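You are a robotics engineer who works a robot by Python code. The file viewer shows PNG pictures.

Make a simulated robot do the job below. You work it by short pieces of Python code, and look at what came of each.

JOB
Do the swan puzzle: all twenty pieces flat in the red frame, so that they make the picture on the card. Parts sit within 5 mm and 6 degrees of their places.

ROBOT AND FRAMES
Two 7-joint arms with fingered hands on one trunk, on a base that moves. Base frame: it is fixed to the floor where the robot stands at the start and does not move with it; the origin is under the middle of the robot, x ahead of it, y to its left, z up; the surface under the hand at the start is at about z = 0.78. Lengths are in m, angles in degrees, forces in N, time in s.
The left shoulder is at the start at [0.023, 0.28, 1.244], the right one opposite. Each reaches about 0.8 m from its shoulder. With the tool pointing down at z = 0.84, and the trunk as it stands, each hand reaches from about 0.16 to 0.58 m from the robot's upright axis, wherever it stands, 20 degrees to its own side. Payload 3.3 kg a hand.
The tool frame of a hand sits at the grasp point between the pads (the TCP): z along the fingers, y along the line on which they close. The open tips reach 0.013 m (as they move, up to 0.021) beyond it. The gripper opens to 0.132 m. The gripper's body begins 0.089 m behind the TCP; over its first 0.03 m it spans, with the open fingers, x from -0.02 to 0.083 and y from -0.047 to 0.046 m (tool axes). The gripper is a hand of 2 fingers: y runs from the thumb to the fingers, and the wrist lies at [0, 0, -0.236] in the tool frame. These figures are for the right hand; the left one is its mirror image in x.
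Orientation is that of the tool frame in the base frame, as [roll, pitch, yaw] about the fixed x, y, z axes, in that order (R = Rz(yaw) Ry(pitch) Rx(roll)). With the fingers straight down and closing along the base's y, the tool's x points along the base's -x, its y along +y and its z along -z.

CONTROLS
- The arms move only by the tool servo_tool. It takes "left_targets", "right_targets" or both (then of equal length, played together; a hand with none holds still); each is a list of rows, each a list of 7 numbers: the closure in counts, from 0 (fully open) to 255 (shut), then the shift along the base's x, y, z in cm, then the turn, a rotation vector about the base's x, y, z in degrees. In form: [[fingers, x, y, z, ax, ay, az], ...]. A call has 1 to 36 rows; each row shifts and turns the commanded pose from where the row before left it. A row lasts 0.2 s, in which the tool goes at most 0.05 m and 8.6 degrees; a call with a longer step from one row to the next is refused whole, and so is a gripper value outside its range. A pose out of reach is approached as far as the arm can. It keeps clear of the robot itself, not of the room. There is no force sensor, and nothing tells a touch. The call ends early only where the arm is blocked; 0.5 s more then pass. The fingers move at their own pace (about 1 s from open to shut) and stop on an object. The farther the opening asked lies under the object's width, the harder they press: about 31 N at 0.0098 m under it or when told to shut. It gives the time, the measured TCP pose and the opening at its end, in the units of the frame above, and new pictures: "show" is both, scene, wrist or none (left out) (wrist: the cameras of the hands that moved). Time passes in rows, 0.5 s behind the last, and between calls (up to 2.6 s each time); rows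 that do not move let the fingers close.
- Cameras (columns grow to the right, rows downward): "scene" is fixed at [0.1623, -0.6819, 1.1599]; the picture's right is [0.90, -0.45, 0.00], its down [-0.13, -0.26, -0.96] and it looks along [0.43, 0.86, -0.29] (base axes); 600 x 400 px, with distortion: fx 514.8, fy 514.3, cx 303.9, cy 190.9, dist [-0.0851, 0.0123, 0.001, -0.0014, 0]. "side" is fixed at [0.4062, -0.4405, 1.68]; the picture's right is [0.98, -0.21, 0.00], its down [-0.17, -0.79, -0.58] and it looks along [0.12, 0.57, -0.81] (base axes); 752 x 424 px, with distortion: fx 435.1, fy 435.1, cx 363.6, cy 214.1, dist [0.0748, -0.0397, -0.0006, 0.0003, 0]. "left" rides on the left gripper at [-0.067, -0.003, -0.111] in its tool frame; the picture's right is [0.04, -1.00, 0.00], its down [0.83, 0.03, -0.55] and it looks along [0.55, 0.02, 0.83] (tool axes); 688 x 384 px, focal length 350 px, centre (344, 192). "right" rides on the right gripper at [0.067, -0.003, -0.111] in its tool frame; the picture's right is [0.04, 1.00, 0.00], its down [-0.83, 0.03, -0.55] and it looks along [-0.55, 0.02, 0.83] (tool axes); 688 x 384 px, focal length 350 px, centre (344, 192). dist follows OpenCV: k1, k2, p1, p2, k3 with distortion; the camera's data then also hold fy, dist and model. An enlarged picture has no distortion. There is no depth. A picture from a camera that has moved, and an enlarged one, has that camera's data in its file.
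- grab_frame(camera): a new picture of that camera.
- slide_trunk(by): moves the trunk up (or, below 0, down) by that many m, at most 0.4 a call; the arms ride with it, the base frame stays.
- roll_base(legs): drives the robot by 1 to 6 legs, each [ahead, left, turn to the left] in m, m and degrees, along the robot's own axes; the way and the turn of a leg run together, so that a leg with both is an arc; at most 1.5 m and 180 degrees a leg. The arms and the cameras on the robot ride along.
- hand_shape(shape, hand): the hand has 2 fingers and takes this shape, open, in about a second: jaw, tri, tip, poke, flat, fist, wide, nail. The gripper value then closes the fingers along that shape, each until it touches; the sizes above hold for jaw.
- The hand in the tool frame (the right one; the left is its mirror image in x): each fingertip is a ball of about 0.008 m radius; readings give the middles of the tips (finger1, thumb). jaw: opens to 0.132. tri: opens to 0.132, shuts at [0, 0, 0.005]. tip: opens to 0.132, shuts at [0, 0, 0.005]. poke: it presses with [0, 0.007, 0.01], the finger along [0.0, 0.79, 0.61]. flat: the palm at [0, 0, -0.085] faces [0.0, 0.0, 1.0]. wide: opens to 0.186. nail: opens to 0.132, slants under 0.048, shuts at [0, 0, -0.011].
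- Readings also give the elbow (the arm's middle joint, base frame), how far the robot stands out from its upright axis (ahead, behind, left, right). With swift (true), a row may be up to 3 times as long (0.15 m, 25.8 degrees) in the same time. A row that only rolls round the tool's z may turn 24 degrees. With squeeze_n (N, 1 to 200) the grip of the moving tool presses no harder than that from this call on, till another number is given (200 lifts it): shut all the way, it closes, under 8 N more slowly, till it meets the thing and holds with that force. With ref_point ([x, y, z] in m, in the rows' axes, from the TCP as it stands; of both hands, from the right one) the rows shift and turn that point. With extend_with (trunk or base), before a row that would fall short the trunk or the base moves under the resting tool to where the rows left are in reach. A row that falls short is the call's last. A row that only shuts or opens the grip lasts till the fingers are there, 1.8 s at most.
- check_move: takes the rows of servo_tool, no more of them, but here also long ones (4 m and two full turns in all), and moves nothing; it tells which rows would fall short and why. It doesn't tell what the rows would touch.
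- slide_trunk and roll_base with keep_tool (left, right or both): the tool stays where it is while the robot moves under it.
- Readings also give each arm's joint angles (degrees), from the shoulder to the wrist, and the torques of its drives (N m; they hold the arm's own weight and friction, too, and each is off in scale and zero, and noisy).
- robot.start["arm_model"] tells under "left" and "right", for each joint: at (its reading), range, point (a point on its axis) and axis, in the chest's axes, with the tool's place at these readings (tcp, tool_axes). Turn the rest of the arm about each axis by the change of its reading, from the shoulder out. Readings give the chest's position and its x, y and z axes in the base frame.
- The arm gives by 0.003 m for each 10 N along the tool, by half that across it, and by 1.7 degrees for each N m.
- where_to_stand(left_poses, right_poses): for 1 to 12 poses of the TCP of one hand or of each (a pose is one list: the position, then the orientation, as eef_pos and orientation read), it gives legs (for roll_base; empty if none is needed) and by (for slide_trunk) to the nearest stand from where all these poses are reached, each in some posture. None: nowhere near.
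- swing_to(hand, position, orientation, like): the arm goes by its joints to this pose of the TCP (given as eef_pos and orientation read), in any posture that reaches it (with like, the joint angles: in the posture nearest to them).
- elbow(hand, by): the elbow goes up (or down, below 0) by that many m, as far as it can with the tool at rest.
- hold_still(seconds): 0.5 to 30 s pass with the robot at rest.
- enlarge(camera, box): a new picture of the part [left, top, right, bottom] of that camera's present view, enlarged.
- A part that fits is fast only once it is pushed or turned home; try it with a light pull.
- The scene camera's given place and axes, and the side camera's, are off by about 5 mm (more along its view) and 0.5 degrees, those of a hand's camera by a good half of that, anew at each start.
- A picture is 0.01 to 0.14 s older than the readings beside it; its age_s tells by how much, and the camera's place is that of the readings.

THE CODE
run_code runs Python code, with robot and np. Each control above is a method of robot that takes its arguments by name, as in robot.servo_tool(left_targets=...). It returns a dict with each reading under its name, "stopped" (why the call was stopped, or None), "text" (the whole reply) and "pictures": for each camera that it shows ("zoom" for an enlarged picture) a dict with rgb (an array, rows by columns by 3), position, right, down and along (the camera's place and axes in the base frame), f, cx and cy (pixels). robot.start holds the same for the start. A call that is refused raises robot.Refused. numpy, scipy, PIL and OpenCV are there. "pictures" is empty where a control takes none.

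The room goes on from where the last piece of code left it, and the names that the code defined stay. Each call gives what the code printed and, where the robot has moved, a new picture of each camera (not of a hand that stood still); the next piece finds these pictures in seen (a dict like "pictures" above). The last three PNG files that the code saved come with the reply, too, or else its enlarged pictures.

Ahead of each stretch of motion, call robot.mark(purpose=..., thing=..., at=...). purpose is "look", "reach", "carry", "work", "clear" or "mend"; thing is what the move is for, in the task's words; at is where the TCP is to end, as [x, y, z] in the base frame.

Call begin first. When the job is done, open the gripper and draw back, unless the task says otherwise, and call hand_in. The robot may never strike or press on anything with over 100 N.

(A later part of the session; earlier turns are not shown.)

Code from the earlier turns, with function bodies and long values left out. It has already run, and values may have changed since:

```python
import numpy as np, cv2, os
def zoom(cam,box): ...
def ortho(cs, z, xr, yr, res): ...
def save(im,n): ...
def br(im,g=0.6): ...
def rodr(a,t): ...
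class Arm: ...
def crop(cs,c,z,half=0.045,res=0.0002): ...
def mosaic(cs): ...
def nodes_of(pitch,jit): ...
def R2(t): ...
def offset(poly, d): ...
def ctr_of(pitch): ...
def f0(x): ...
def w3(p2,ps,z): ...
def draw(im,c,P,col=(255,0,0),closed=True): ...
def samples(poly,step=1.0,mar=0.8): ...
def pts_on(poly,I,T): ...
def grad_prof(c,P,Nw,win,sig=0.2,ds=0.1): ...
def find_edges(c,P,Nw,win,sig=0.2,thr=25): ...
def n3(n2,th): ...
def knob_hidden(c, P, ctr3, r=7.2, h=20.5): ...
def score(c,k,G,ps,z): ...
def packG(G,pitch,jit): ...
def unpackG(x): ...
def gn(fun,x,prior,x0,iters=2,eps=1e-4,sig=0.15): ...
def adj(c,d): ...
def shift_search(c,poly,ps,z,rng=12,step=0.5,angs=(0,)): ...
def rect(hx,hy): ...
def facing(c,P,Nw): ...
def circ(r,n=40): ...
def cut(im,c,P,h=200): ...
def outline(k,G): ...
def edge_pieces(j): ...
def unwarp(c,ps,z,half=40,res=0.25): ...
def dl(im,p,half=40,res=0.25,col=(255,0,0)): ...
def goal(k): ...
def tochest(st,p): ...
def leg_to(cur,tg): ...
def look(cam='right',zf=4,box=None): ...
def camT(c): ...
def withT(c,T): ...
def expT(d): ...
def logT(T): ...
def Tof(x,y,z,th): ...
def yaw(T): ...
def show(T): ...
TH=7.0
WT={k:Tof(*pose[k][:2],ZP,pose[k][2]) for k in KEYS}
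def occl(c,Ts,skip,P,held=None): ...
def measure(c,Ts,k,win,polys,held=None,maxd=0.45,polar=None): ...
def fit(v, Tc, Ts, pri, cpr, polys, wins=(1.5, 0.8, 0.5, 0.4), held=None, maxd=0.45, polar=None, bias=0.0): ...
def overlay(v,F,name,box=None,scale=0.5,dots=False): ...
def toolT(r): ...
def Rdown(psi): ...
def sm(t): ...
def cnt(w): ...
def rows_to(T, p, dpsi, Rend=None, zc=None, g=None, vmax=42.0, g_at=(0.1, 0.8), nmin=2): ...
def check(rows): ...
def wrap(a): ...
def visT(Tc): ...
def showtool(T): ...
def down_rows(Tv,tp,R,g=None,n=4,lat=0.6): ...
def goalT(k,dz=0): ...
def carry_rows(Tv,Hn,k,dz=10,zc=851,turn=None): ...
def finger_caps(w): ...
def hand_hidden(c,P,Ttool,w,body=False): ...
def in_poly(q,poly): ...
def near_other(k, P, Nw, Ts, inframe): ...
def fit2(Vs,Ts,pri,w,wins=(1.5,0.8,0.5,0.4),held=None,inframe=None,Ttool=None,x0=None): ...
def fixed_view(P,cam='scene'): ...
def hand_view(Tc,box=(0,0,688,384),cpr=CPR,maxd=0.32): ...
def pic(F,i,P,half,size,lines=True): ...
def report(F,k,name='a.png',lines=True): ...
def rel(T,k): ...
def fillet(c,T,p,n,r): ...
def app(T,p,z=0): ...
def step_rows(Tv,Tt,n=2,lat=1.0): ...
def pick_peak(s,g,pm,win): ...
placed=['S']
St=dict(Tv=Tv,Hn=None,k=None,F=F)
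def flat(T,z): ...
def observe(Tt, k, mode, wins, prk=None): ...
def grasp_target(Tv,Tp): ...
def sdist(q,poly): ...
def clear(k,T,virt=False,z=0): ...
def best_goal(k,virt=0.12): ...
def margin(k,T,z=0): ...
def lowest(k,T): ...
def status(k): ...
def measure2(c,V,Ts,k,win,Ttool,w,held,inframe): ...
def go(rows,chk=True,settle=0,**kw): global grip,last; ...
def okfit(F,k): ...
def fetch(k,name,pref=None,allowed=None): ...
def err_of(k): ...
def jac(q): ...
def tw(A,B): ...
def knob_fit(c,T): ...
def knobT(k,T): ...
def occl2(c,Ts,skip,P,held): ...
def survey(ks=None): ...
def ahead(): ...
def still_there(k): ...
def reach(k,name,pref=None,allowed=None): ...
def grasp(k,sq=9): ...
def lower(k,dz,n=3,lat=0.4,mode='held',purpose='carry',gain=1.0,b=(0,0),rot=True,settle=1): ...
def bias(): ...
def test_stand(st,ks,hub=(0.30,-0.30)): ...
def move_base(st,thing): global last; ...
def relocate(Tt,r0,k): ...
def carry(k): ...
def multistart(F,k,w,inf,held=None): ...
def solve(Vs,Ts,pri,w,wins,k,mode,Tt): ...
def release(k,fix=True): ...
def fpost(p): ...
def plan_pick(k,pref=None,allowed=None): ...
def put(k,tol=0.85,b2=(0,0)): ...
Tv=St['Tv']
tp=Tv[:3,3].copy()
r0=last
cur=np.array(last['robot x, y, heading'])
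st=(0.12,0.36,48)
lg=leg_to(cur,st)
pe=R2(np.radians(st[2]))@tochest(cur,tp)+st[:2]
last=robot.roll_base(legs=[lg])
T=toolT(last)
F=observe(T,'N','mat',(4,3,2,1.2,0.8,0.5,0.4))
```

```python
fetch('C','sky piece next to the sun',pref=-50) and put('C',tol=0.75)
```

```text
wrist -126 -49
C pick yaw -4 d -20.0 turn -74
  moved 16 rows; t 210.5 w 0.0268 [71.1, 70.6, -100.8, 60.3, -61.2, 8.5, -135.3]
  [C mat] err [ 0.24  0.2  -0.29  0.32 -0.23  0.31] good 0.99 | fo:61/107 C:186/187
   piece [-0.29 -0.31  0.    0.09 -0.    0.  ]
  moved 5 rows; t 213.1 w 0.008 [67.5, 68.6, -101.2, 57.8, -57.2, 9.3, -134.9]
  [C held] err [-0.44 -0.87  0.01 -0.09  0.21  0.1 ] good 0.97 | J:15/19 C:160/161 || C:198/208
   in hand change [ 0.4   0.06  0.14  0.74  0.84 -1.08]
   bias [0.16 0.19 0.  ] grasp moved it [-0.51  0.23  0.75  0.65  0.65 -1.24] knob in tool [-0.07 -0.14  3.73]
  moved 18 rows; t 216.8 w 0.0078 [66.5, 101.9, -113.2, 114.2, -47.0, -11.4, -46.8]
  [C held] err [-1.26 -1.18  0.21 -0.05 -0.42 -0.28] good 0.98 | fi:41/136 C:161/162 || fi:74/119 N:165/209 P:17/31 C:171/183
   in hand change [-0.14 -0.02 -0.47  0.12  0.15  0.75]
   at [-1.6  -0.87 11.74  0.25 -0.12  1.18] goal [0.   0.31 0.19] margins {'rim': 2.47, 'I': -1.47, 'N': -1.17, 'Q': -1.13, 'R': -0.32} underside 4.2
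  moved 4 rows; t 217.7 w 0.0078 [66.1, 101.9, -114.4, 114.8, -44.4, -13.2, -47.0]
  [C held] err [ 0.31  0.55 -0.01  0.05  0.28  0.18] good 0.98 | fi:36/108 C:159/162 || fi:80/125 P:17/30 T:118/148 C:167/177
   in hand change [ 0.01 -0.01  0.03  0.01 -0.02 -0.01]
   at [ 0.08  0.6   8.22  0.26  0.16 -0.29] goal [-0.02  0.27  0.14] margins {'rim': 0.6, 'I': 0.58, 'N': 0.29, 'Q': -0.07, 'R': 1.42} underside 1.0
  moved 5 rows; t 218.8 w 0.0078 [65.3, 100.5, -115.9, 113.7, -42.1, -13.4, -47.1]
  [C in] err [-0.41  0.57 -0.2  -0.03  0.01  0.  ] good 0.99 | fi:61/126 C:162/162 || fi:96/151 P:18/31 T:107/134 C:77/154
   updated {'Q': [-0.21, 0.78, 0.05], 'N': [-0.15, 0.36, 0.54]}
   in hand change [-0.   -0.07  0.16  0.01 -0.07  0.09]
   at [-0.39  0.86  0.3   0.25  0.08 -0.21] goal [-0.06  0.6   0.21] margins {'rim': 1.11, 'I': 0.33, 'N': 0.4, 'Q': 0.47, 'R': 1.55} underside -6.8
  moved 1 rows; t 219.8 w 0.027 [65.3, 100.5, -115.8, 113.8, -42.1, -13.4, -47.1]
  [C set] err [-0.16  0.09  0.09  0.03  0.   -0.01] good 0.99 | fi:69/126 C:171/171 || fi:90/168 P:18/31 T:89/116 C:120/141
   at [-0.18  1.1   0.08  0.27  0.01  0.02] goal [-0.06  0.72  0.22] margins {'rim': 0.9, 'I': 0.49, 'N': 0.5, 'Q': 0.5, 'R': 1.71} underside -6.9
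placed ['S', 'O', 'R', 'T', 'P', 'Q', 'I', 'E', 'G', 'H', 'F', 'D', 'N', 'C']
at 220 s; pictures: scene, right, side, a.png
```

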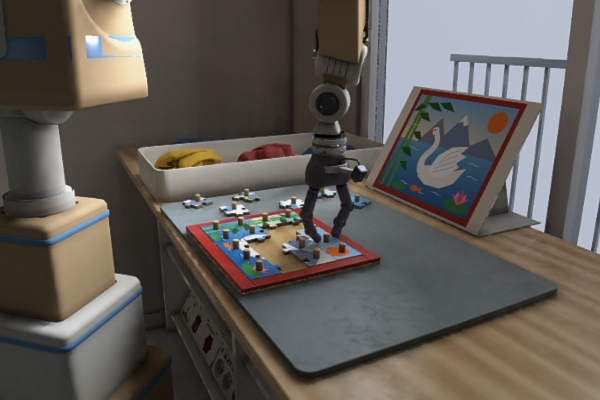

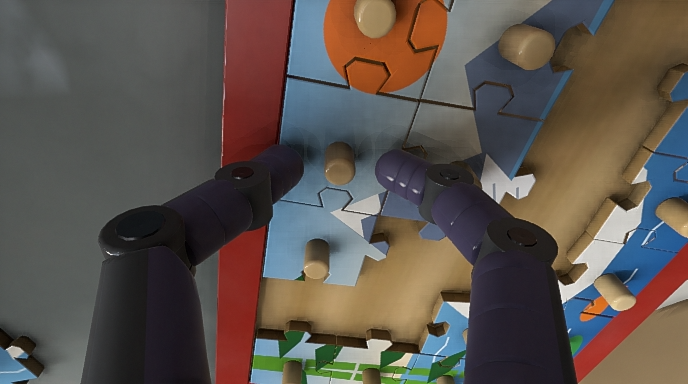

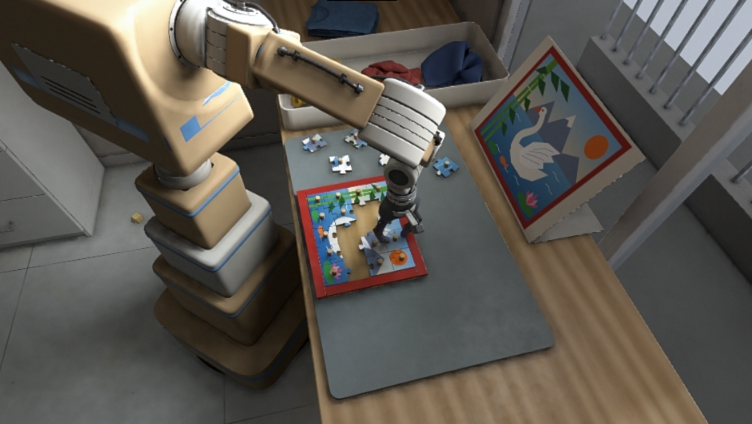

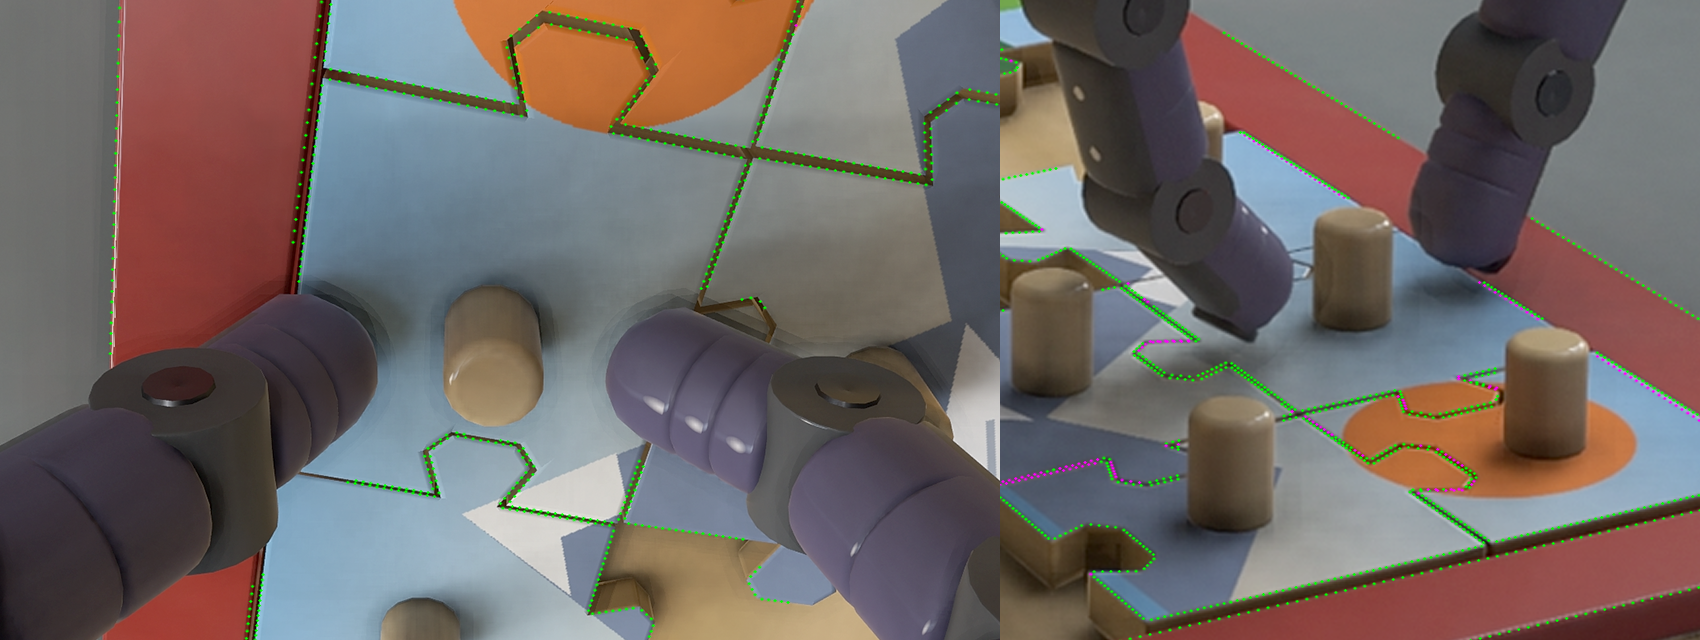

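```python
fetch('B','wave piece of the right edge',pref=0) and put('B',tol=0.75)
```

```text
wrist -90 5
B pick yaw -29 d 50.0 turn -117
  moved 16 rows; t 223.8 w 0.0277 [78.3, 54.6, -107.8, 55.7, -62.8, 8.9, -98.7]
  [B mat] err [ 1.88 -1.44 -0.17 -0.12  0.24 -0.15] good 0.96 | fo:14/45 B:167/171
   piece [-0.08  0.14  0.   -0.06 -0.    0.  ]
  moved 5 rows; t 226.4 w 0.009 [75.1, 52.3, -108.1, 51.6, -60.0, 10.8, -99.4]
  [B held] err [-0.33 -0.28  0.32 -0.03 -0.25  0.09] good 0.94 | fo:13/31 A:28/41 B:146/150 || B:213/227
   in hand change [ 0.37 -1.03  0.01  1.08 -0.28  0.68]
   bias [-0.08  0.44  0.  ] grasp moved it [ 0.34 -0.56  0.92  1.05 -0.1   0.49] knob in tool [-0.12 -1.08  3.91]
  moved 23 rows; t 231.9 w 0.0091 [72.5, 122.5, -136.7, 126.3, -29.3, -21.5, 0.1]
  [B held] err [-1.43  1.01  0.29  0.32 -0.08 -0.22] good 0.99 | fi:91/204 B:147/151 || fi:102/154 fo:92/124 C:113/157 E:21/53 I:72/109 O:87/113 Q:38/55 S:128/179 B:158/180
   updated {'S': [-0.37, -0.44, -0.06], 'O': [-0.33, -0.51, -0.19], 'D': [-0.68, -1.01, -0.29]}
   in hand change [-0.44 -0.15  0.03 -0.1  -0.11  0.54]
   at [-1.86  0.72 12.33  0.62 -0.34  0.62] goal [ 0.02 -0.16  0.45] margins {'rim': 1.27, 'O': -0.25, 'R': -0.84, 'S': -0.98} underside 4.9
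  moved 4 rows; t 232.7 w 0.0091 [73.6, 122.6, -138.5, 125.3, -27.5, -21.4, -1.1]
  [B held] err [ 0.23  0.49 -0.65 -0.13  0.05  0.14] good 0.99 | fi:84/188 B:147/151 || fo:98/125 C:86/124 E:26/44 I:73/110 O:82/113 B:168/180
   in hand change [ 0.03  0.02 -0.13 -0.02  0.02 -0.1 ]
   at [-0.05  0.42  7.42  0.3   0.17 -0.14] goal [ 0.   -0.17  0.42] margins {'rim': 1.15, 'N': 1.05, 'O': 1.08, 'R': 0.27, 'S': -0.16} underside 0.3
  moved 5 rows; t 233.8 w 0.0091 [74.8, 121.7, -140.8, 124.1, -26.1, -21.5, -1.7]
  [B in] err [-0.04 -0.49  0.38  0.05  0.    0.01] good 0.99 | fi:50/136 B:147/151 || fo:91/123 C:69/99 E:4/9 I:75/109 O:77/113 S:152/198 B:167/180
   in hand change [ 0.02 -0.   -0.09 -0.    0.07 -0.04]
   at [-0.05 -0.5   0.64  0.35  0.25 -0.18] goal [ 0.03 -0.17  0.45] margins {'rim': 0.19, 'N': 1.65, 'O': 1.28, 'R': 0.18, 'S': 0.54} underside -6.5
  moved 1 rows; t 234.8 w 0.0283 [74.8, 121.7, -140.8, 124.1, -26.2, -21.5, -1.7]
  [B set] err [-0.08 -0.01  0.1  -0.01 -0.01  0.  ] good 0.99 | fi:75/158 B:160/165 || C:69/87 I:74/109 O:77/113 S:142/198 B:135/166
   at [-0.3  -0.58 -0.12  0.72 -0.08  0.19] goal [ 0.04 -0.16  0.43] margins {'rim': -0.03, 'N': 1.9, 'O': 1.19, 'R': 0.17, 'S': 0.41} underside -7.2
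placed ['S', 'O', 'R', 'T', 'P', 'Q', 'I', 'E', 'G', 'H', 'F', 'D', 'N', 'C', 'B']
at 235 s; pictures: scene, right, side, a.png
```

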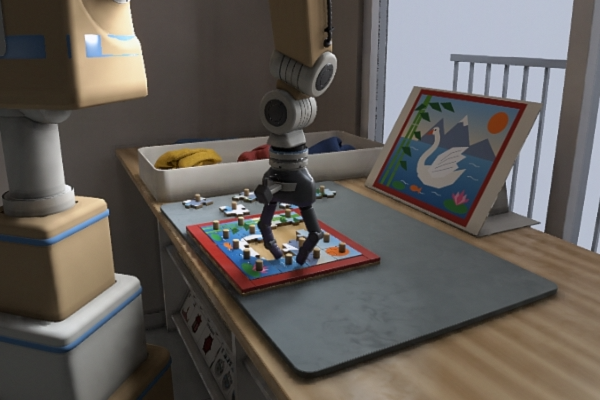

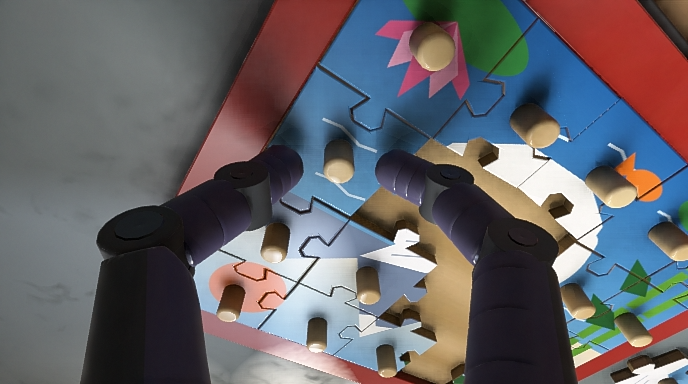

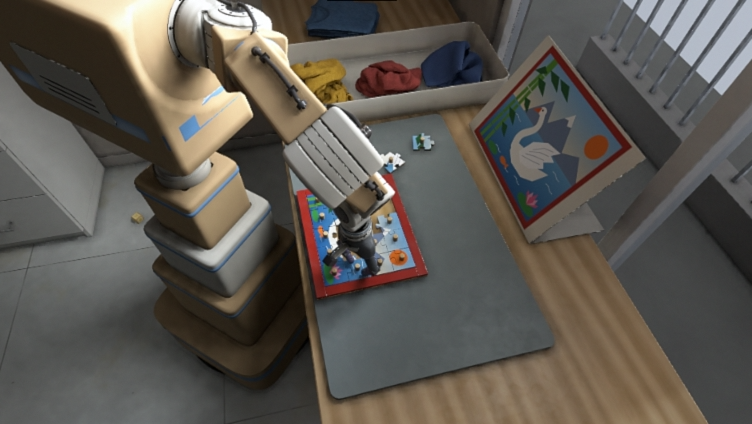

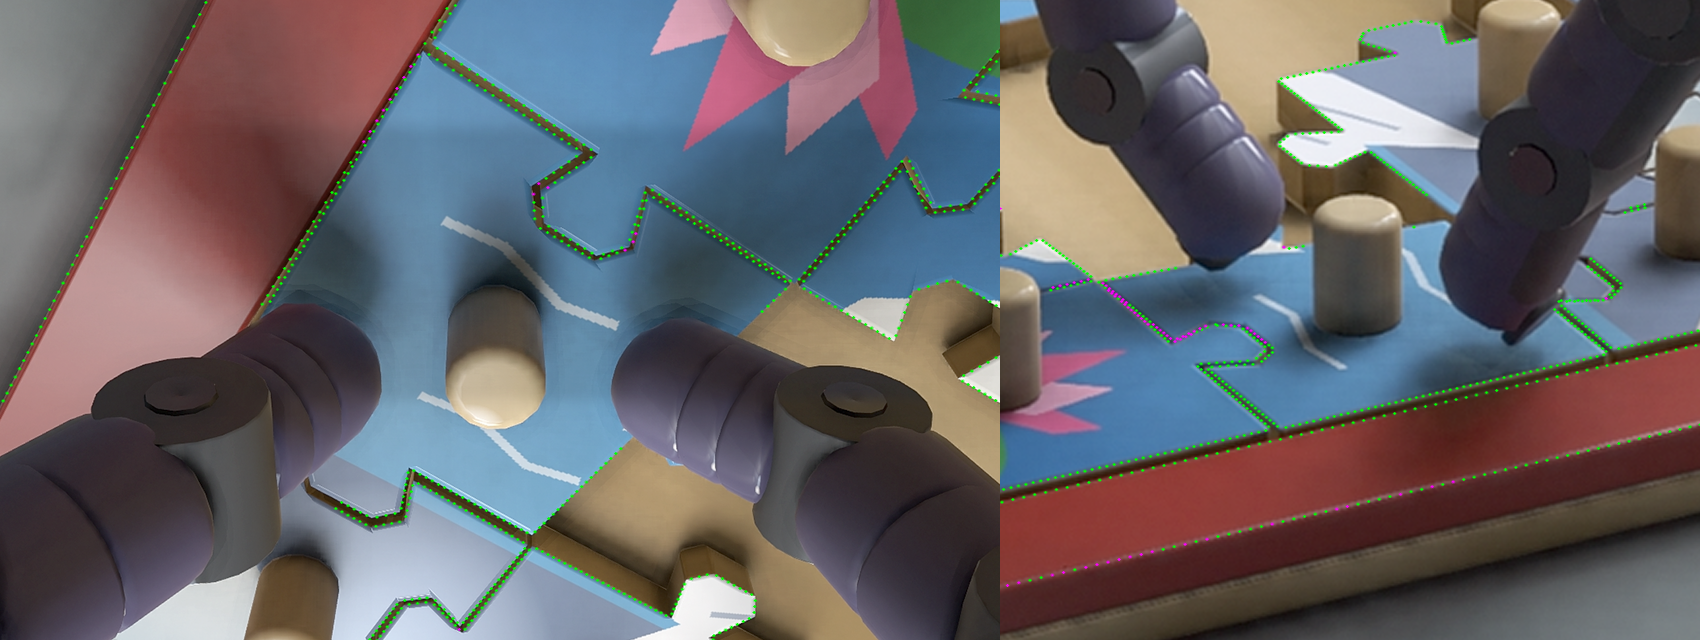

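```python
fetch('J','wing and tail piece',pref=-70) and put('J',tol=0.75)
```

```text
wrist 26 -69
J pick yaw -126 d 20.0 turn 61
  moved 19 rows; t 238.7 w 0.0287 [77.0, 59.6, -104.8, 99.3, -64.4, -11.2, 32.7]
  [J mat] err [ 0.1   0.7   0.08 -0.2   0.06  0.06] good 0.98 | fo:9/17 J:205/206
   piece [-0.    0.09  0.   -0.01 -0.    0.  ]
  moved 5 rows; t 241.2 w 0.01 [73.9, 58.4, -105.4, 96.3, -61.0, -11.8, 30.7]
  [J held] err [-0.51 -0.9   0.54  0.05 -0.06  0.02] good 0.98 | J:166/166 || fi:74/123 E:46/76 K:101/127 P:160/241 T:156/220 J:167/186
   in hand change [ 1.38  1.85 -0.18  0.28 -0.3  -0.12]
   bias [0.18 0.12 0.  ] grasp moved it [ 1.87  0.95  0.96  0.33 -0.34 -0.07] knob in tool [-1.45 -1.99  4.08]
  moved 17 rows; t 244.7 w 0.0085 [69.9, 109.8, -134.0, 131.5, -31.7, -29.1, -64.1]
  [J held] err [ 0.91  0.52 -1.45  0.15 -0.03  0.09] good 0.99 | fi:43/223 J:166/167 || fi:112/187 B:182/231 C:79/120 D:94/123 E:49/97 F:76/133 G:21/27 I:3/8 O:91/169 P:65/84 Q:141/178 S:76/146 T:73/111 J:180/195
   updated {'H': [0.47, -0.56, -0.76], 'F': [0.78, -0.44, 0.28]}
   in hand change [-0.27 -0.18 -0.53  0.08 -0.16 -0.21]
   at [ 0.25  0.14 10.02  0.25 -0.07 -0.18] goal [-0.36 -0.21  0.  ] margins {'B': -0.49, 'D': 1.69, 'N': 0.16, 'O': 0.02, 'R': 1.07, 'S': 1.88} underside 2.9
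  moved 4 rows; t 245.8 w 0.0085 [62.2, 107.4, -130.3, 131.2, -26.9, -28.6, -63.6]
  [J held] err [-0.15 -0.79 -0.08 -0.15  0.01 -0.08] good 0.99 | fi:71/202 J:165/166 || fi:128/202 B:171/229 C:70/120 D:93/124 E:47/98 F:73/134 I:3/8 O:107/168 P:71/90 Q:139/179 S:91/169 T:68/104 J:179/195
   in hand change [ 0.01 -0.04  0.12 -0.04 -0.13  0.02]
   at [-0.5  -1.11  8.24 -0.19 -0.21  0.02] goal [-0.41 -0.22 -0.05] margins {'B': -0.1, 'D': 1.27, 'N': -0.6, 'O': 0.29, 'R': 1.65, 'S': 0.47} underside 1.1
  moved 3 rows; t 246.6 w 0.0085 [59.3, 106.4, -128.7, 131.0, -25.3, -28.6, -63.4]
  [J held] err [ 0.27 -0.4   0.18  0.    0.04  0.02] good 0.99 | fi:68/202 J:165/167 || fi:131/207 B:169/227 C:85/120 D:96/124 E:47/99 F:76/134 G:20/27 I:3/8 O:99/169 P:74/93 S:100/181 T:57/94 J:181/195
   in hand change [ 0.03 -0.05  0.1  -0.02 -0.02 -0.02]
   at [-0.14 -1.03  7.78 -0.21 -0.22 -0.05] goal [-0.39 -0.22 -0.03] margins {'B': -0.15, 'D': 1.58, 'N': -0.43, 'O': 0.39, 'R': 1.33, 'S': 0.82} underside 0.6
STOP: not in line
at 247 s; pictures: scene, right, side, a.png
```

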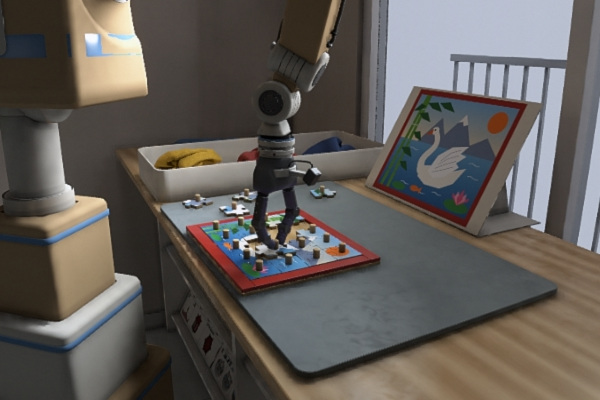

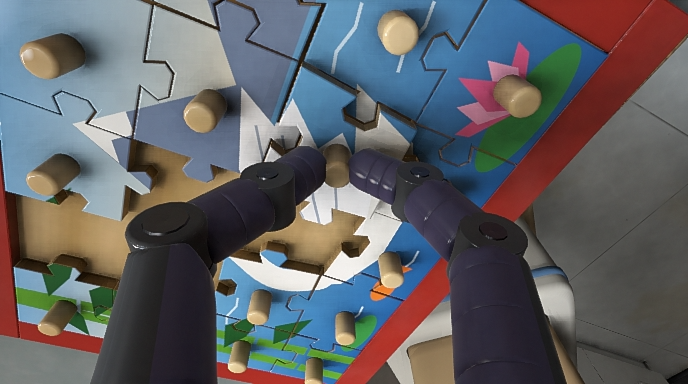

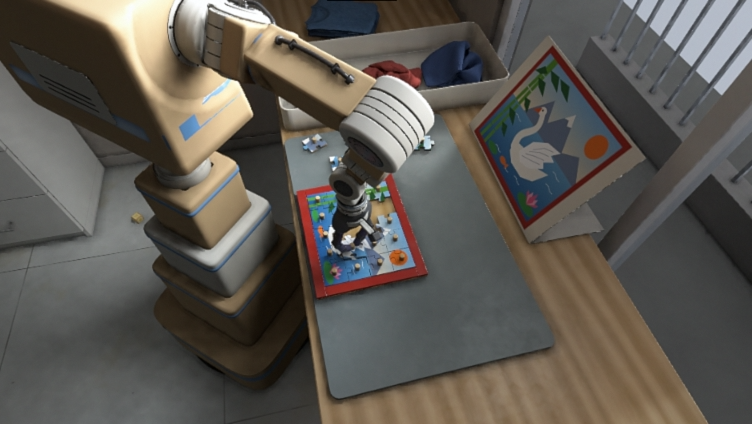

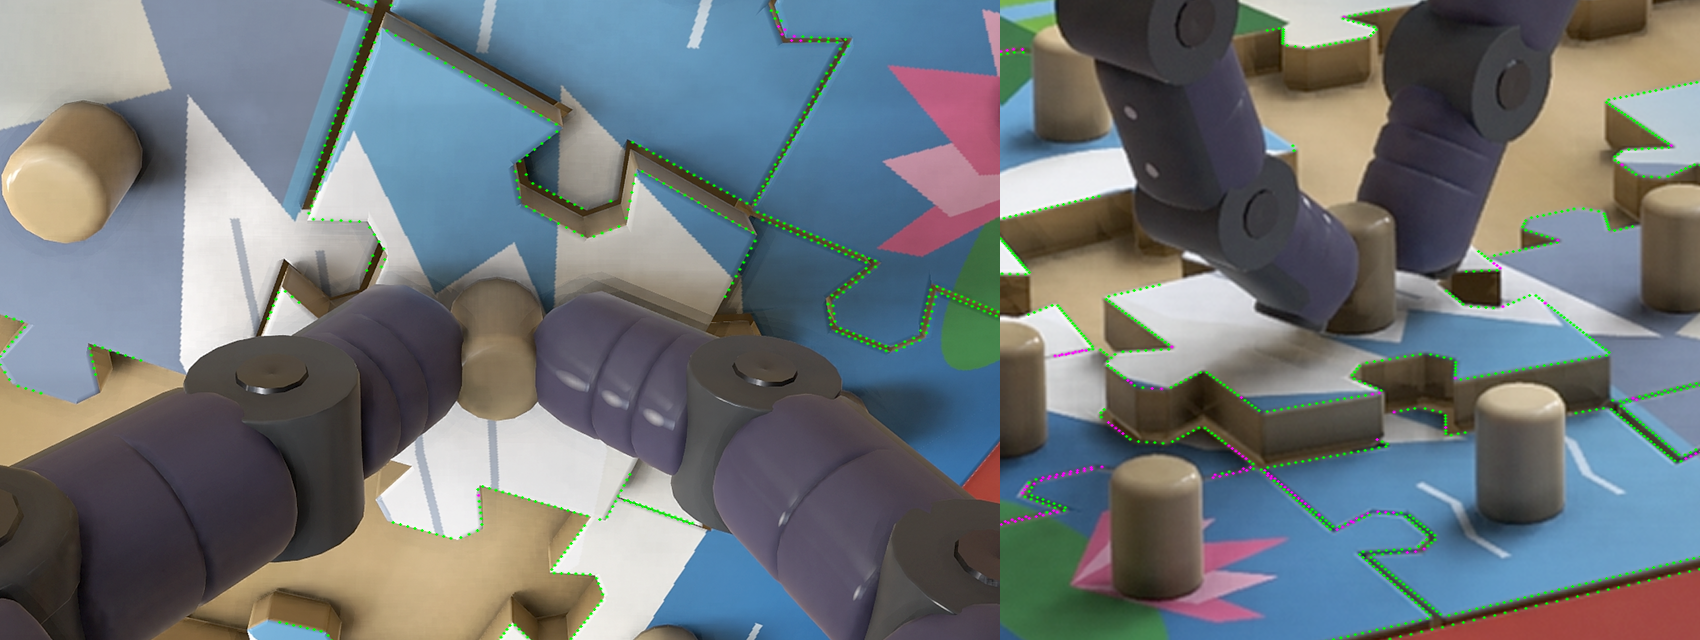

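```python
F=lower('J',0.35,n=4,lat=0.25,mode='in',rot=False,gain=0.95);r_=rel(St['Tp'],'J')
if okfit(F,'J') and r_[2]<1.3 and np.abs(r_[4:]).max()<1.5: F=release('J')
report(F,'J')
```

```text
moved 5 rows; t 247.7 w 0.0085 [54.7, 104.3, -127.0, 130.3, -21.7, -28.8, -63.4]
  [J in] err [-0.58 -0.77  0.01  0.01 -0.01 -0.03] good 0.99 | fi:10/133 J:166/166 || fi:148/207 B:188/238 C:92/120 D:92/123 E:48/99 F:79/138 I:3/8 O:85/193 S:126/223 T:15/20 J:81/181
   updated {'O': [-0.69, -0.42, 0.07], 'N': [-0.38, 0.05, 1.41]}
   in hand change [-0.11  0.15 -0.32  0.15  0.24 -0.17]
   at [-1.1  -0.87  0.04 -0.05 -0.   -0.22] goal [-0.53 -0.27 -0.04] margins {'B': 0.1, 'D': 0.65, 'N': 0.27, 'O': 0.15, 'R': 2.24, 'S': 0.41} underside -7.1
  moved 1 rows; t 248.1 w 0.0085 [54.7, 104.1, -127.0, 130.2, -21.7, -28.8, -63.3]
  moved 1 rows; t 249.1 w 0.0278 [54.7, 104.1, -126.9, 130.2, -21.8, -28.9, -63.1]
  [J set] err [ 0.49  0.86 -0.32  0.    0.04  0.03] good 0.98 | fi:7/142 J:178/179 || fi:149/205 fo:74/93 B:174/238 C:90/120 D:92/123 E:41/88 F:84/145 I:3/8 O:92/193 S:135/223 T:13/31 J:136/166
   at [-0.9  -0.5  -0.03 -0.15 -0.    0.02] goal [-0.53 -0.28 -0.04] margins {'B': 0.4, 'D': 0.66, 'N': 0.37, 'O': 0.49, 'R': 2.1, 'S': 0.85} underside -7.0
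at 249 s; pictures: scene, right, side, a.png
```

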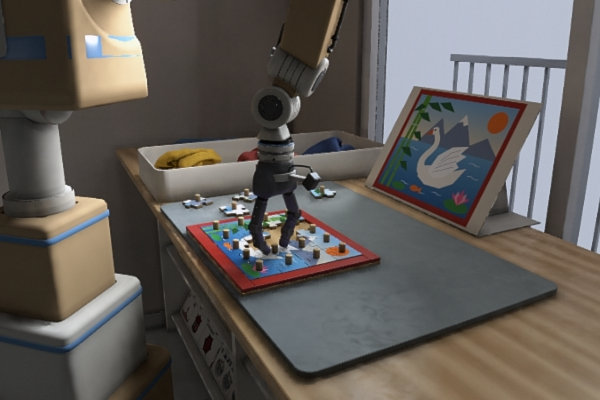

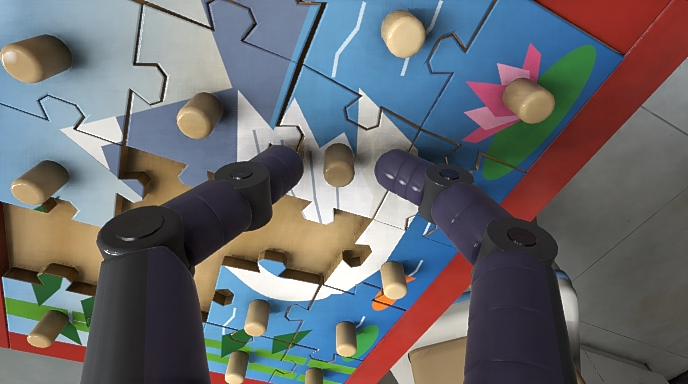

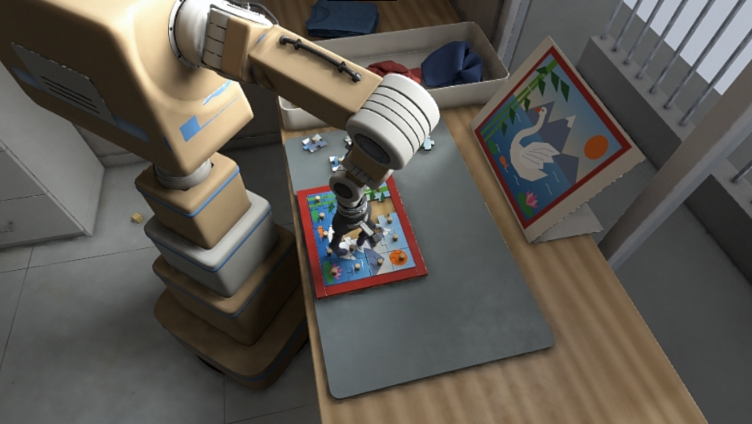

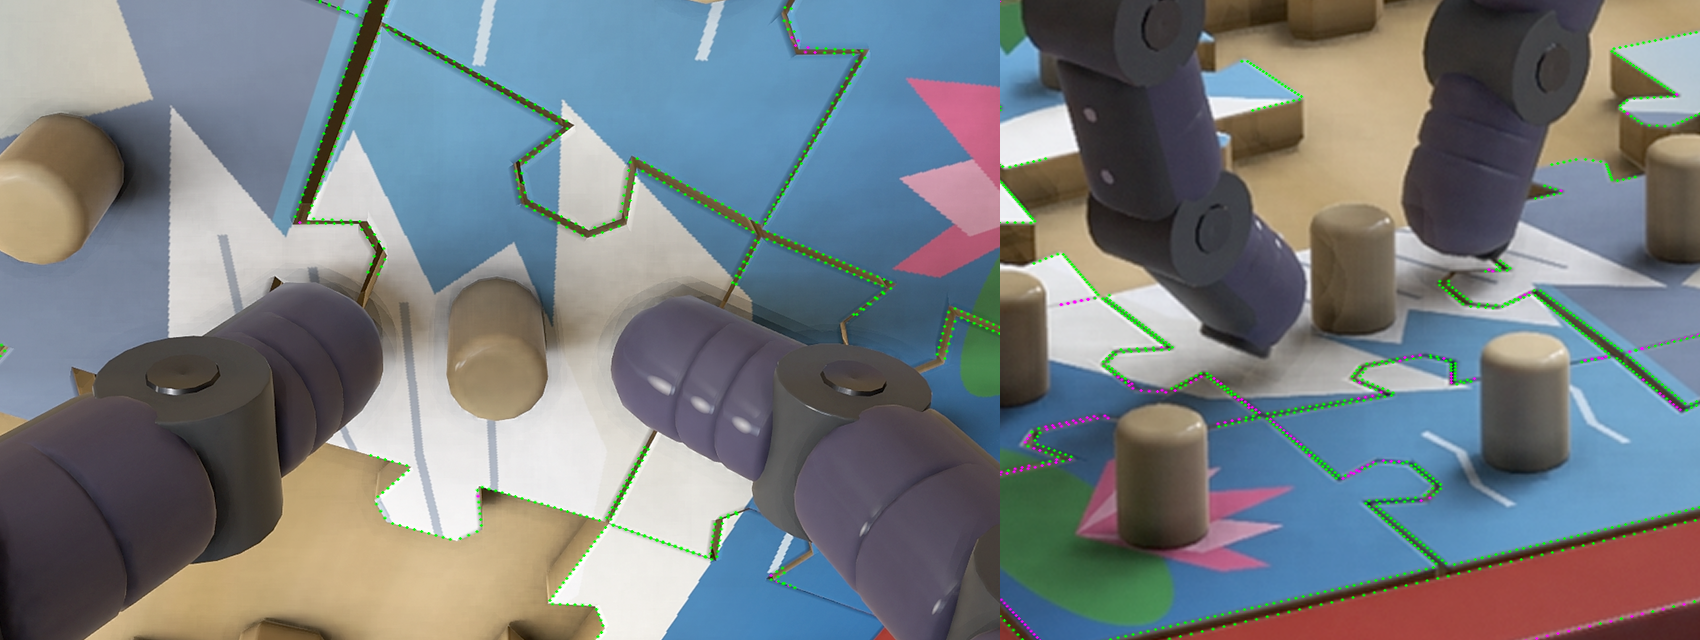

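```python
print({k:rel(WT[k],k)[[0,1,3]].tolist() for k in placed})
for k in 'AKLM': g=best_goal(k);print(k,rel(g,k)[[0,1,3]],margin(k,g))
fetch('A','leaf piece of the top edge') and put('A',tol=0.8)
```

```text
{'S': [-0.31, -0.46, -0.17], 'O': [-0.7, -0.43, 0.06], 'R': [0.39, 0.16, 0.03], 'T': [-1.11, 0.42, 0.19], 'P': [-0.35, 0.63, 0.15], 'Q': [-0.26, 0.97, 0.23], 'I': [0.18, 0.68, 0.46], 'E': [0.18, 0.32, 0.89], 'G': [0.25, 0.35, 0.18], 'H': [0.46, -0.59, -0.74], 'F': [0.75, -0.41, 0.37], 'D': [-0.66, -1.05, -0.14], 'N': [-0.38, 0.04, 1.42], 'C': [-0.14, 1.22, 0.39], 'B': [-0.31, -0.62, 0.85], 'J': [-0.9, -0.5, -0.15]}
A [-0.35  0.58  0.38] {'rim': 1.02, 'P': 1.19, 'Q': 0.31, 'T': 0.28}
K [0.28 0.19 0.45] {'E': 1.54, 'F': 0.28, 'P': 0.21, 'Q': 0.32, 'T': 0.71}
L [ 0.05 -0.54 -0.04] {'D': -0.09, 'F': -0.12, 'H': 0.81, 'J': 0.04, 'N': 0.71, 'O': 1.68}
M [-0.55  0.22  0.03] {'C': 0.96, 'F': 0.25, 'J': 1.91, 'N': -0.02, 'Q': 0.07}
   wrist -42 126
A pick yaw -66 d 0.0 turn -166
  moved 21 rows; t 253.9 w 0.0279 [72.9, 42.2, -92.2, 52.1, -70.8, -1.5, -55.6]
  [A mat] err [-0.7  -0.12 -0.44 -0.11 -0.16  0.13] good 0.97 | A:178/184
   piece [ 0.   -0.    0.    0.03 -0.    0.  ]
  moved 5 rows; t 256.1 w 0.0079 [70.8, 39.9, -93.3, 47.2, -67.9, -0.1, -57.8]
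  [A held] err [ 0.43 -0.3   0.49  0.11 -0.27  0.14] good 0.96 | A:159/166 || fi:38/52 T:61/120 A:172/192
   in hand change [-0.74 -1.09 -0.51 -0.21 -0.18  0.88]
   bias [0.31 0.24 0.  ] grasp moved it [-1.14 -0.92  0.57 -0.11 -0.26  0.58] knob in tool [-0.72 -1.08  4.43]
  moved 29 rows; t 262.2 w 0.0076 [45.5, 88.3, -85.8, 122.2, -52.6, -22.5, 125.4]
  [A held] err [-0.52  1.3   1.03  0.34 -0.6   0.37] good 0.97 | fi:72/126 A:157/167 || fi:7/94 C:102/133 E:31/50 P:145/205 T:46/96 A:188/202
   in hand change [ 0.44  0.05 -0.2  -0.93  0.71 -0.95]
   at [-0.55  2.04 12.83 -0.23  1.1  -0.36] goal [-0.34  0.61  0.38] margins {'rim': 1.24, 'P': 0.65, 'Q': 0.09, 'T': -1.02} underside 5.1
  moved 4 rows; t 263.7 w 0.0076 [45.5, 86.5, -85.7, 120.8, -54.4, -22.9, 125.8]
  [A held] err [-0.16  0.01 -0.92 -0.11  0.02 -0.28] good 0.97 | fi:60/125 A:152/167 || fi:3/94 E:32/50 I:15/20 P:149/208 T:45/99 A:172/184
   updated {'T': [-0.75, 0.4, 0.07]}
   in hand change [ 0.   -0.    0.01 -0.07  0.01 -0.01]
   at [-0.66  0.64  7.29  0.2  -0.27 -0.02] goal [-0.25  0.62  0.23] margins {'rim': 1.4, 'P': 1.04, 'Q': 0.35, 'T': 0.49} underside 0.2
  moved 5 rows; t 264.8 w 0.0076 [44.7, 85.6, -86.2, 119.5, -53.0, -23.3, 125.0]
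  [A in] err [ 0.07  0.65 -0.16 -0.02  0.    0.  ] good 0.97 | fi:57/123 A:155/167 || fi:5/94 E:29/50 P:141/208 T:52/123 A:133/163
   updated {'T': [-0.66, 0.77, 0.19]}
   in hand change [-0.01  0.04  0.15 -0.05  0.12  0.18]
   at [-0.28  1.32  0.33  0.13 -0.15  0.16] goal [-0.2   0.69  0.27] margins {'rim': 1.06, 'P': 0.76, 'Q': 0.53, 'T': 0.2} underside -6.8
  moved 1 rows; t 265.8 w 0.0269 [44.7, 85.7, -86.2, 119.6, -53.1, -23.2, 125.0]
  [A set] err [ 0.05 -0.11  0.18  0.   -0.01 -0.01] good 0.98 | fi:78/147 A:170/180 || fi:20/111 E:30/50 I:50/65 P:141/208 T:44/113 A:119/151
   at [-0.53  1.16  0.01  0.13  0.04 -0.  ] goal [-0.19  0.7   0.25] margins {'rim': 1.31, 'P': 0.64, 'Q': 0.61, 'T': 0.35} underside -7.0
placed ['S', 'O', 'R', 'T', 'P', 'Q', 'I', 'E', 'G', 'H', 'F', 'D', 'N', 'C', 'B', 'J', 'A']
at 266 s; pictures: scene, right, side, a.png
```

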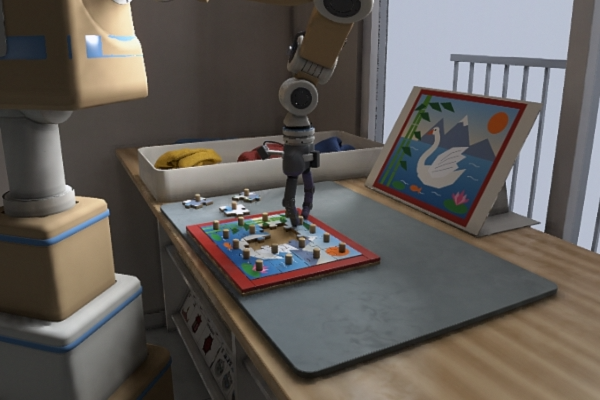

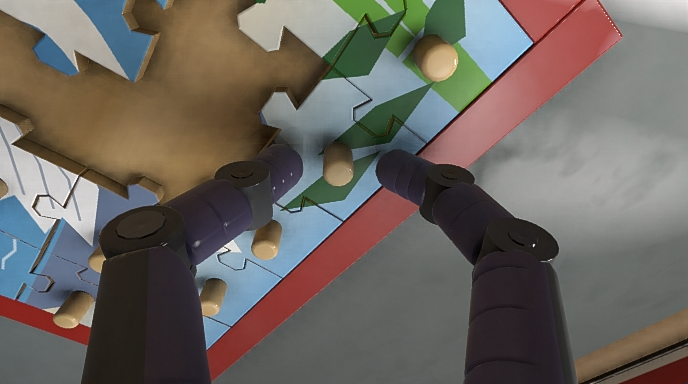

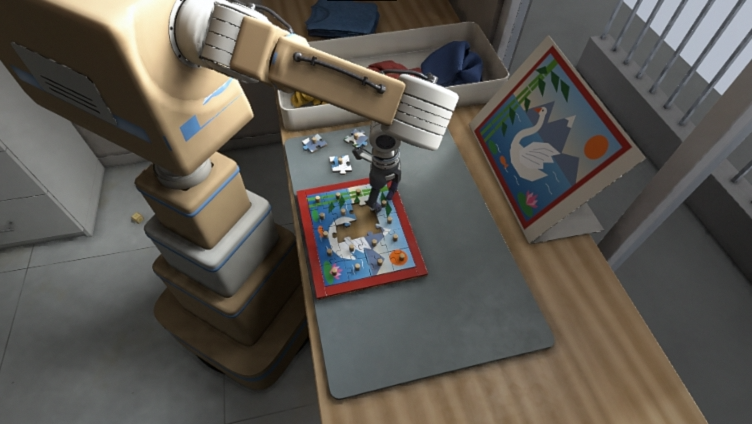

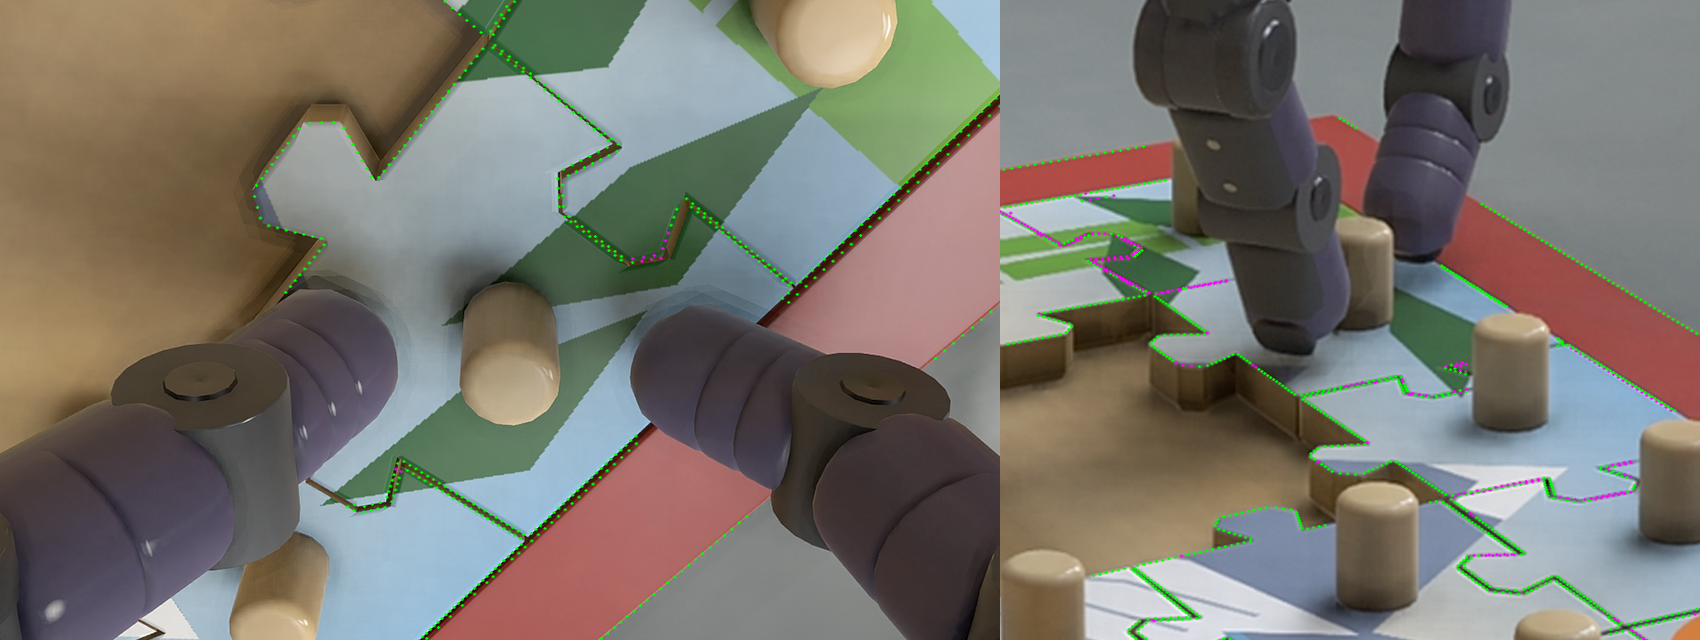

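```python
def put(k,tol=0.85,b1=(0,0),b2=(0,0)):
    for it in range(3):
        e=err_of(k)
        if it and e[0]<tol and e[1]<0.6 and e[2]<0.9: break
        if it==2: report(St['F'],k);print('STOP: not in line');return False
        F=lower(k,TH+(1.3 if it==0 else 0.5),n=3 if it==0 else 2,lat=0.5,settle=1,gain=0.92 if it==0 else 0.7,b=bias()*0.5+b1 if it==0 else (0,0),rot=it==0 or e[1]>0.4 or e[2]>0.7)
        if not okfit(F,k): report(F,k);print('STOP: fit');return False
    # enter the first few millimetres, and go on only if it follows
    e=err_of(k);H0=St['Hn'];F=lower(k,3.5,n=3,lat=0.3,mode='in',rot=e[1]>0.3 or e[2]>0.5,gain=0.85,b=np.array(b2),settle=0);r_=rel(St['Tp'],k)
    if not(okfit(F,k) and r_[2]<4.8 and np.abs(r_[4:]).max()<1.8): report(F,k);print('STOP: not entering');return False
    F=lower(k,0.3,n=2,lat=0.5,mode='in',rot=False,gain=0.5);r_=rel(St['Tp'],k)
    if not(okfit(F,k) and r_[2]<1.3 and np.abs(r_[4:]).max()<1.5): report(F,k);print('STOP: not down');return False
    F=release(k);report(F,k);print('placed',placed);return True
fetch('L','swan body piece') and put('L',tol=0.85,b1=(-0.1,-0.3),b2=(-0.1,-0.2))
```

```text
wrist 84 121
L pick yaw 209 d 80.0 turn -84
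  moved 18 rows; t 269.5 w 0.027 [75.6, 47.6, -108.8, 123.0, -69.2, -24.7, 91.2]
  [L mat] err [-1.25  0.2   0.32  0.05 -0.06  0.33] good 0.94 | fi:18/94 fo:41/89 L:217/217
   piece [-0.2  -0.14  0.    0.02 -0.    0.  ]
  moved 5 rows; t 272.0 w 0.0072 [72.3, 46.6, -109.4, 118.7, -66.4, -26.6, 87.5]
  [L held] err [ 0.49 -0.52 -0.11 -0.08  0.17 -0.12] good 0.96 | fi:20/85 fo:65/92 L:174/174 || fi:38/127 E:115/215 F:127/184 H:40/108 P:149/241 T:44/96 L:199/206
   in hand change [-0.43  0.18  0.22  0.69  0.22 -0.1 ]
   bias [0.39 0.19 0.  ] grasp moved it [-0.93 -0.4   0.72  0.61  0.04  0.01] knob in tool [ 0.18 -0.29  3.67]
  moved 19 rows; t 275.9 w 0.0067 [63.3, 98.0, -126.5, 137.3, -33.2, -38.5, 119.6]
  [L held] err [ 0.77  0.85  0.09  0.   -0.08  0.09] good 0.98 | fi:118/195 L:163/175 || fi:101/139 A:136/177 B:91/125 D:125/164 E:52/134 F:41/105 O:108/162 P:37/64 R:63/88 S:31/41 T:61/127 L:204/212
   in hand change [ 0.23  0.46 -0.64 -0.43  0.43 -1.  ]
   at [ 1.06  0.82 11.44 -0.43  0.53 -0.93] goal [ 0.01 -0.48 -0.1 ] margins {'D': -2.06, 'F': -0.47, 'H': 1.93, 'J': -1.63, 'N': 1.81} underside 3.7
  moved 4 rows; t 276.9 w 0.0067 [63.1, 97.0, -126.3, 136.3, -34.1, -37.6, 120.2]
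  [L held] err [-0.16 -0.87 -0.14  0.23  0.12 -0.03] good 0.98 | fi:105/177 L:162/175 || fi:99/142 A:130/177 B:100/145 E:49/132 F:49/111 O:125/175 P:27/53 R:68/92 T:70/125 L:199/212
   in hand change [-0.01  0.02  0.01 -0.03  0.07  0.03]
   at [-0.01 -0.98  8.17  0.1   0.04 -0.1 ] goal [ 0.   -0.47 -0.11] margins {'D': 0.4, 'F': -0.47, 'H': 1.14, 'J': -0.36, 'N': 0.25, 'O': 1.56} underside 1.1
  moved 3 rows; t 277.7 w 0.0067 [62.7, 95.9, -126.9, 135.4, -32.6, -37.8, 119.8]
  [L in] err [ 0.32 -0.3  -0.11  0.   -0.03 -0.07] good 0.98 | fi:97/164 L:170/175 || fi:117/156 A:139/177 B:133/183 C:30/40 E:54/128 F:53/107 H:120/155 O:121/198 P:26/45 R:74/101 T:65/118 L:126/197
   updated {'D': [-0.29, -0.34, 0.71], 'N': [-0.22, 0.08, 1.1], 'J': [-0.44, -0.22, -0.71]}
   in hand change [-0.01  0.08 -0.12 -0.06  0.61  0.12]
   at [ 0.39 -0.61  3.28  0.04  0.58  0.06] goal [ 0.32 -0.23 -0.27] margins {'D': 0.08, 'F': 0.12, 'H': 1.15, 'J': 0.07, 'N': 0.58, 'O': 1.92} underside -4.0
  moved 3 rows; t 278.8 w 0.0067 [62.3, 95.2, -127.5, 134.9, -31.4, -38.0, 119.5]
  [L in] err [-0.5   0.42 -0.02 -0.04  0.03  0.05] good 0.99 | fi:94/154 L:175/175 || fi:132/173 A:131/179 B:163/208 C:35/48 D:155/196 E:45/125 F:47/120 H:108/143 O:126/198 P:26/48 R:83/106 S:91/121 T:71/119 L:152/197
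   updated {'F': [0.54, -0.19, 0.08]}
   in hand change [ 0.02 -0.11 -0.08 -0.13 -0.92  0.01]
   at [-0.1  -0.09  0.2  -0.13 -0.29  0.03] goal [ 0.18 -0.11 -0.23] margins {'D': 0.54, 'F': 0.19, 'H': 0.59, 'J': 0.42, 'N': 0.97, 'O': 1.55} underside -7.0
  moved 1 rows; t 279.9 w 0.0261 [62.3, 95.2, -127.4, 134.9, -31.4, -38.0, 119.5]
  [L set] err [ 0.06  0.13  0.2   0.02 -0.01  0.02] good 0.99 | fi:92/153 L:193/194 || fi:134/175 A:131/177 B:158/208 C:27/40 D:145/196 E:43/116 F:62/117 H:118/155 J:193/246 O:122/198 P:33/51 R:78/101 S:96/121 T:60/105 L:162/187
   at [-0.03  0.2  -0.05  0.06  0.06  0.09] goal [ 0.19 -0.07 -0.24] margins {'D': 0.46, 'F': 0.02, 'H': 0.54, 'J': 0.37, 'N': 1.31, 'O': 1.77} underside -7.1
placed ['S', 'O', 'R', 'T', 'P', 'Q', 'I', 'E', 'G', 'H', 'F', 'D', 'N', 'C', 'B', 'J', 'A', 'L']
at 280 s; pictures: scene, right, side, a.png
```

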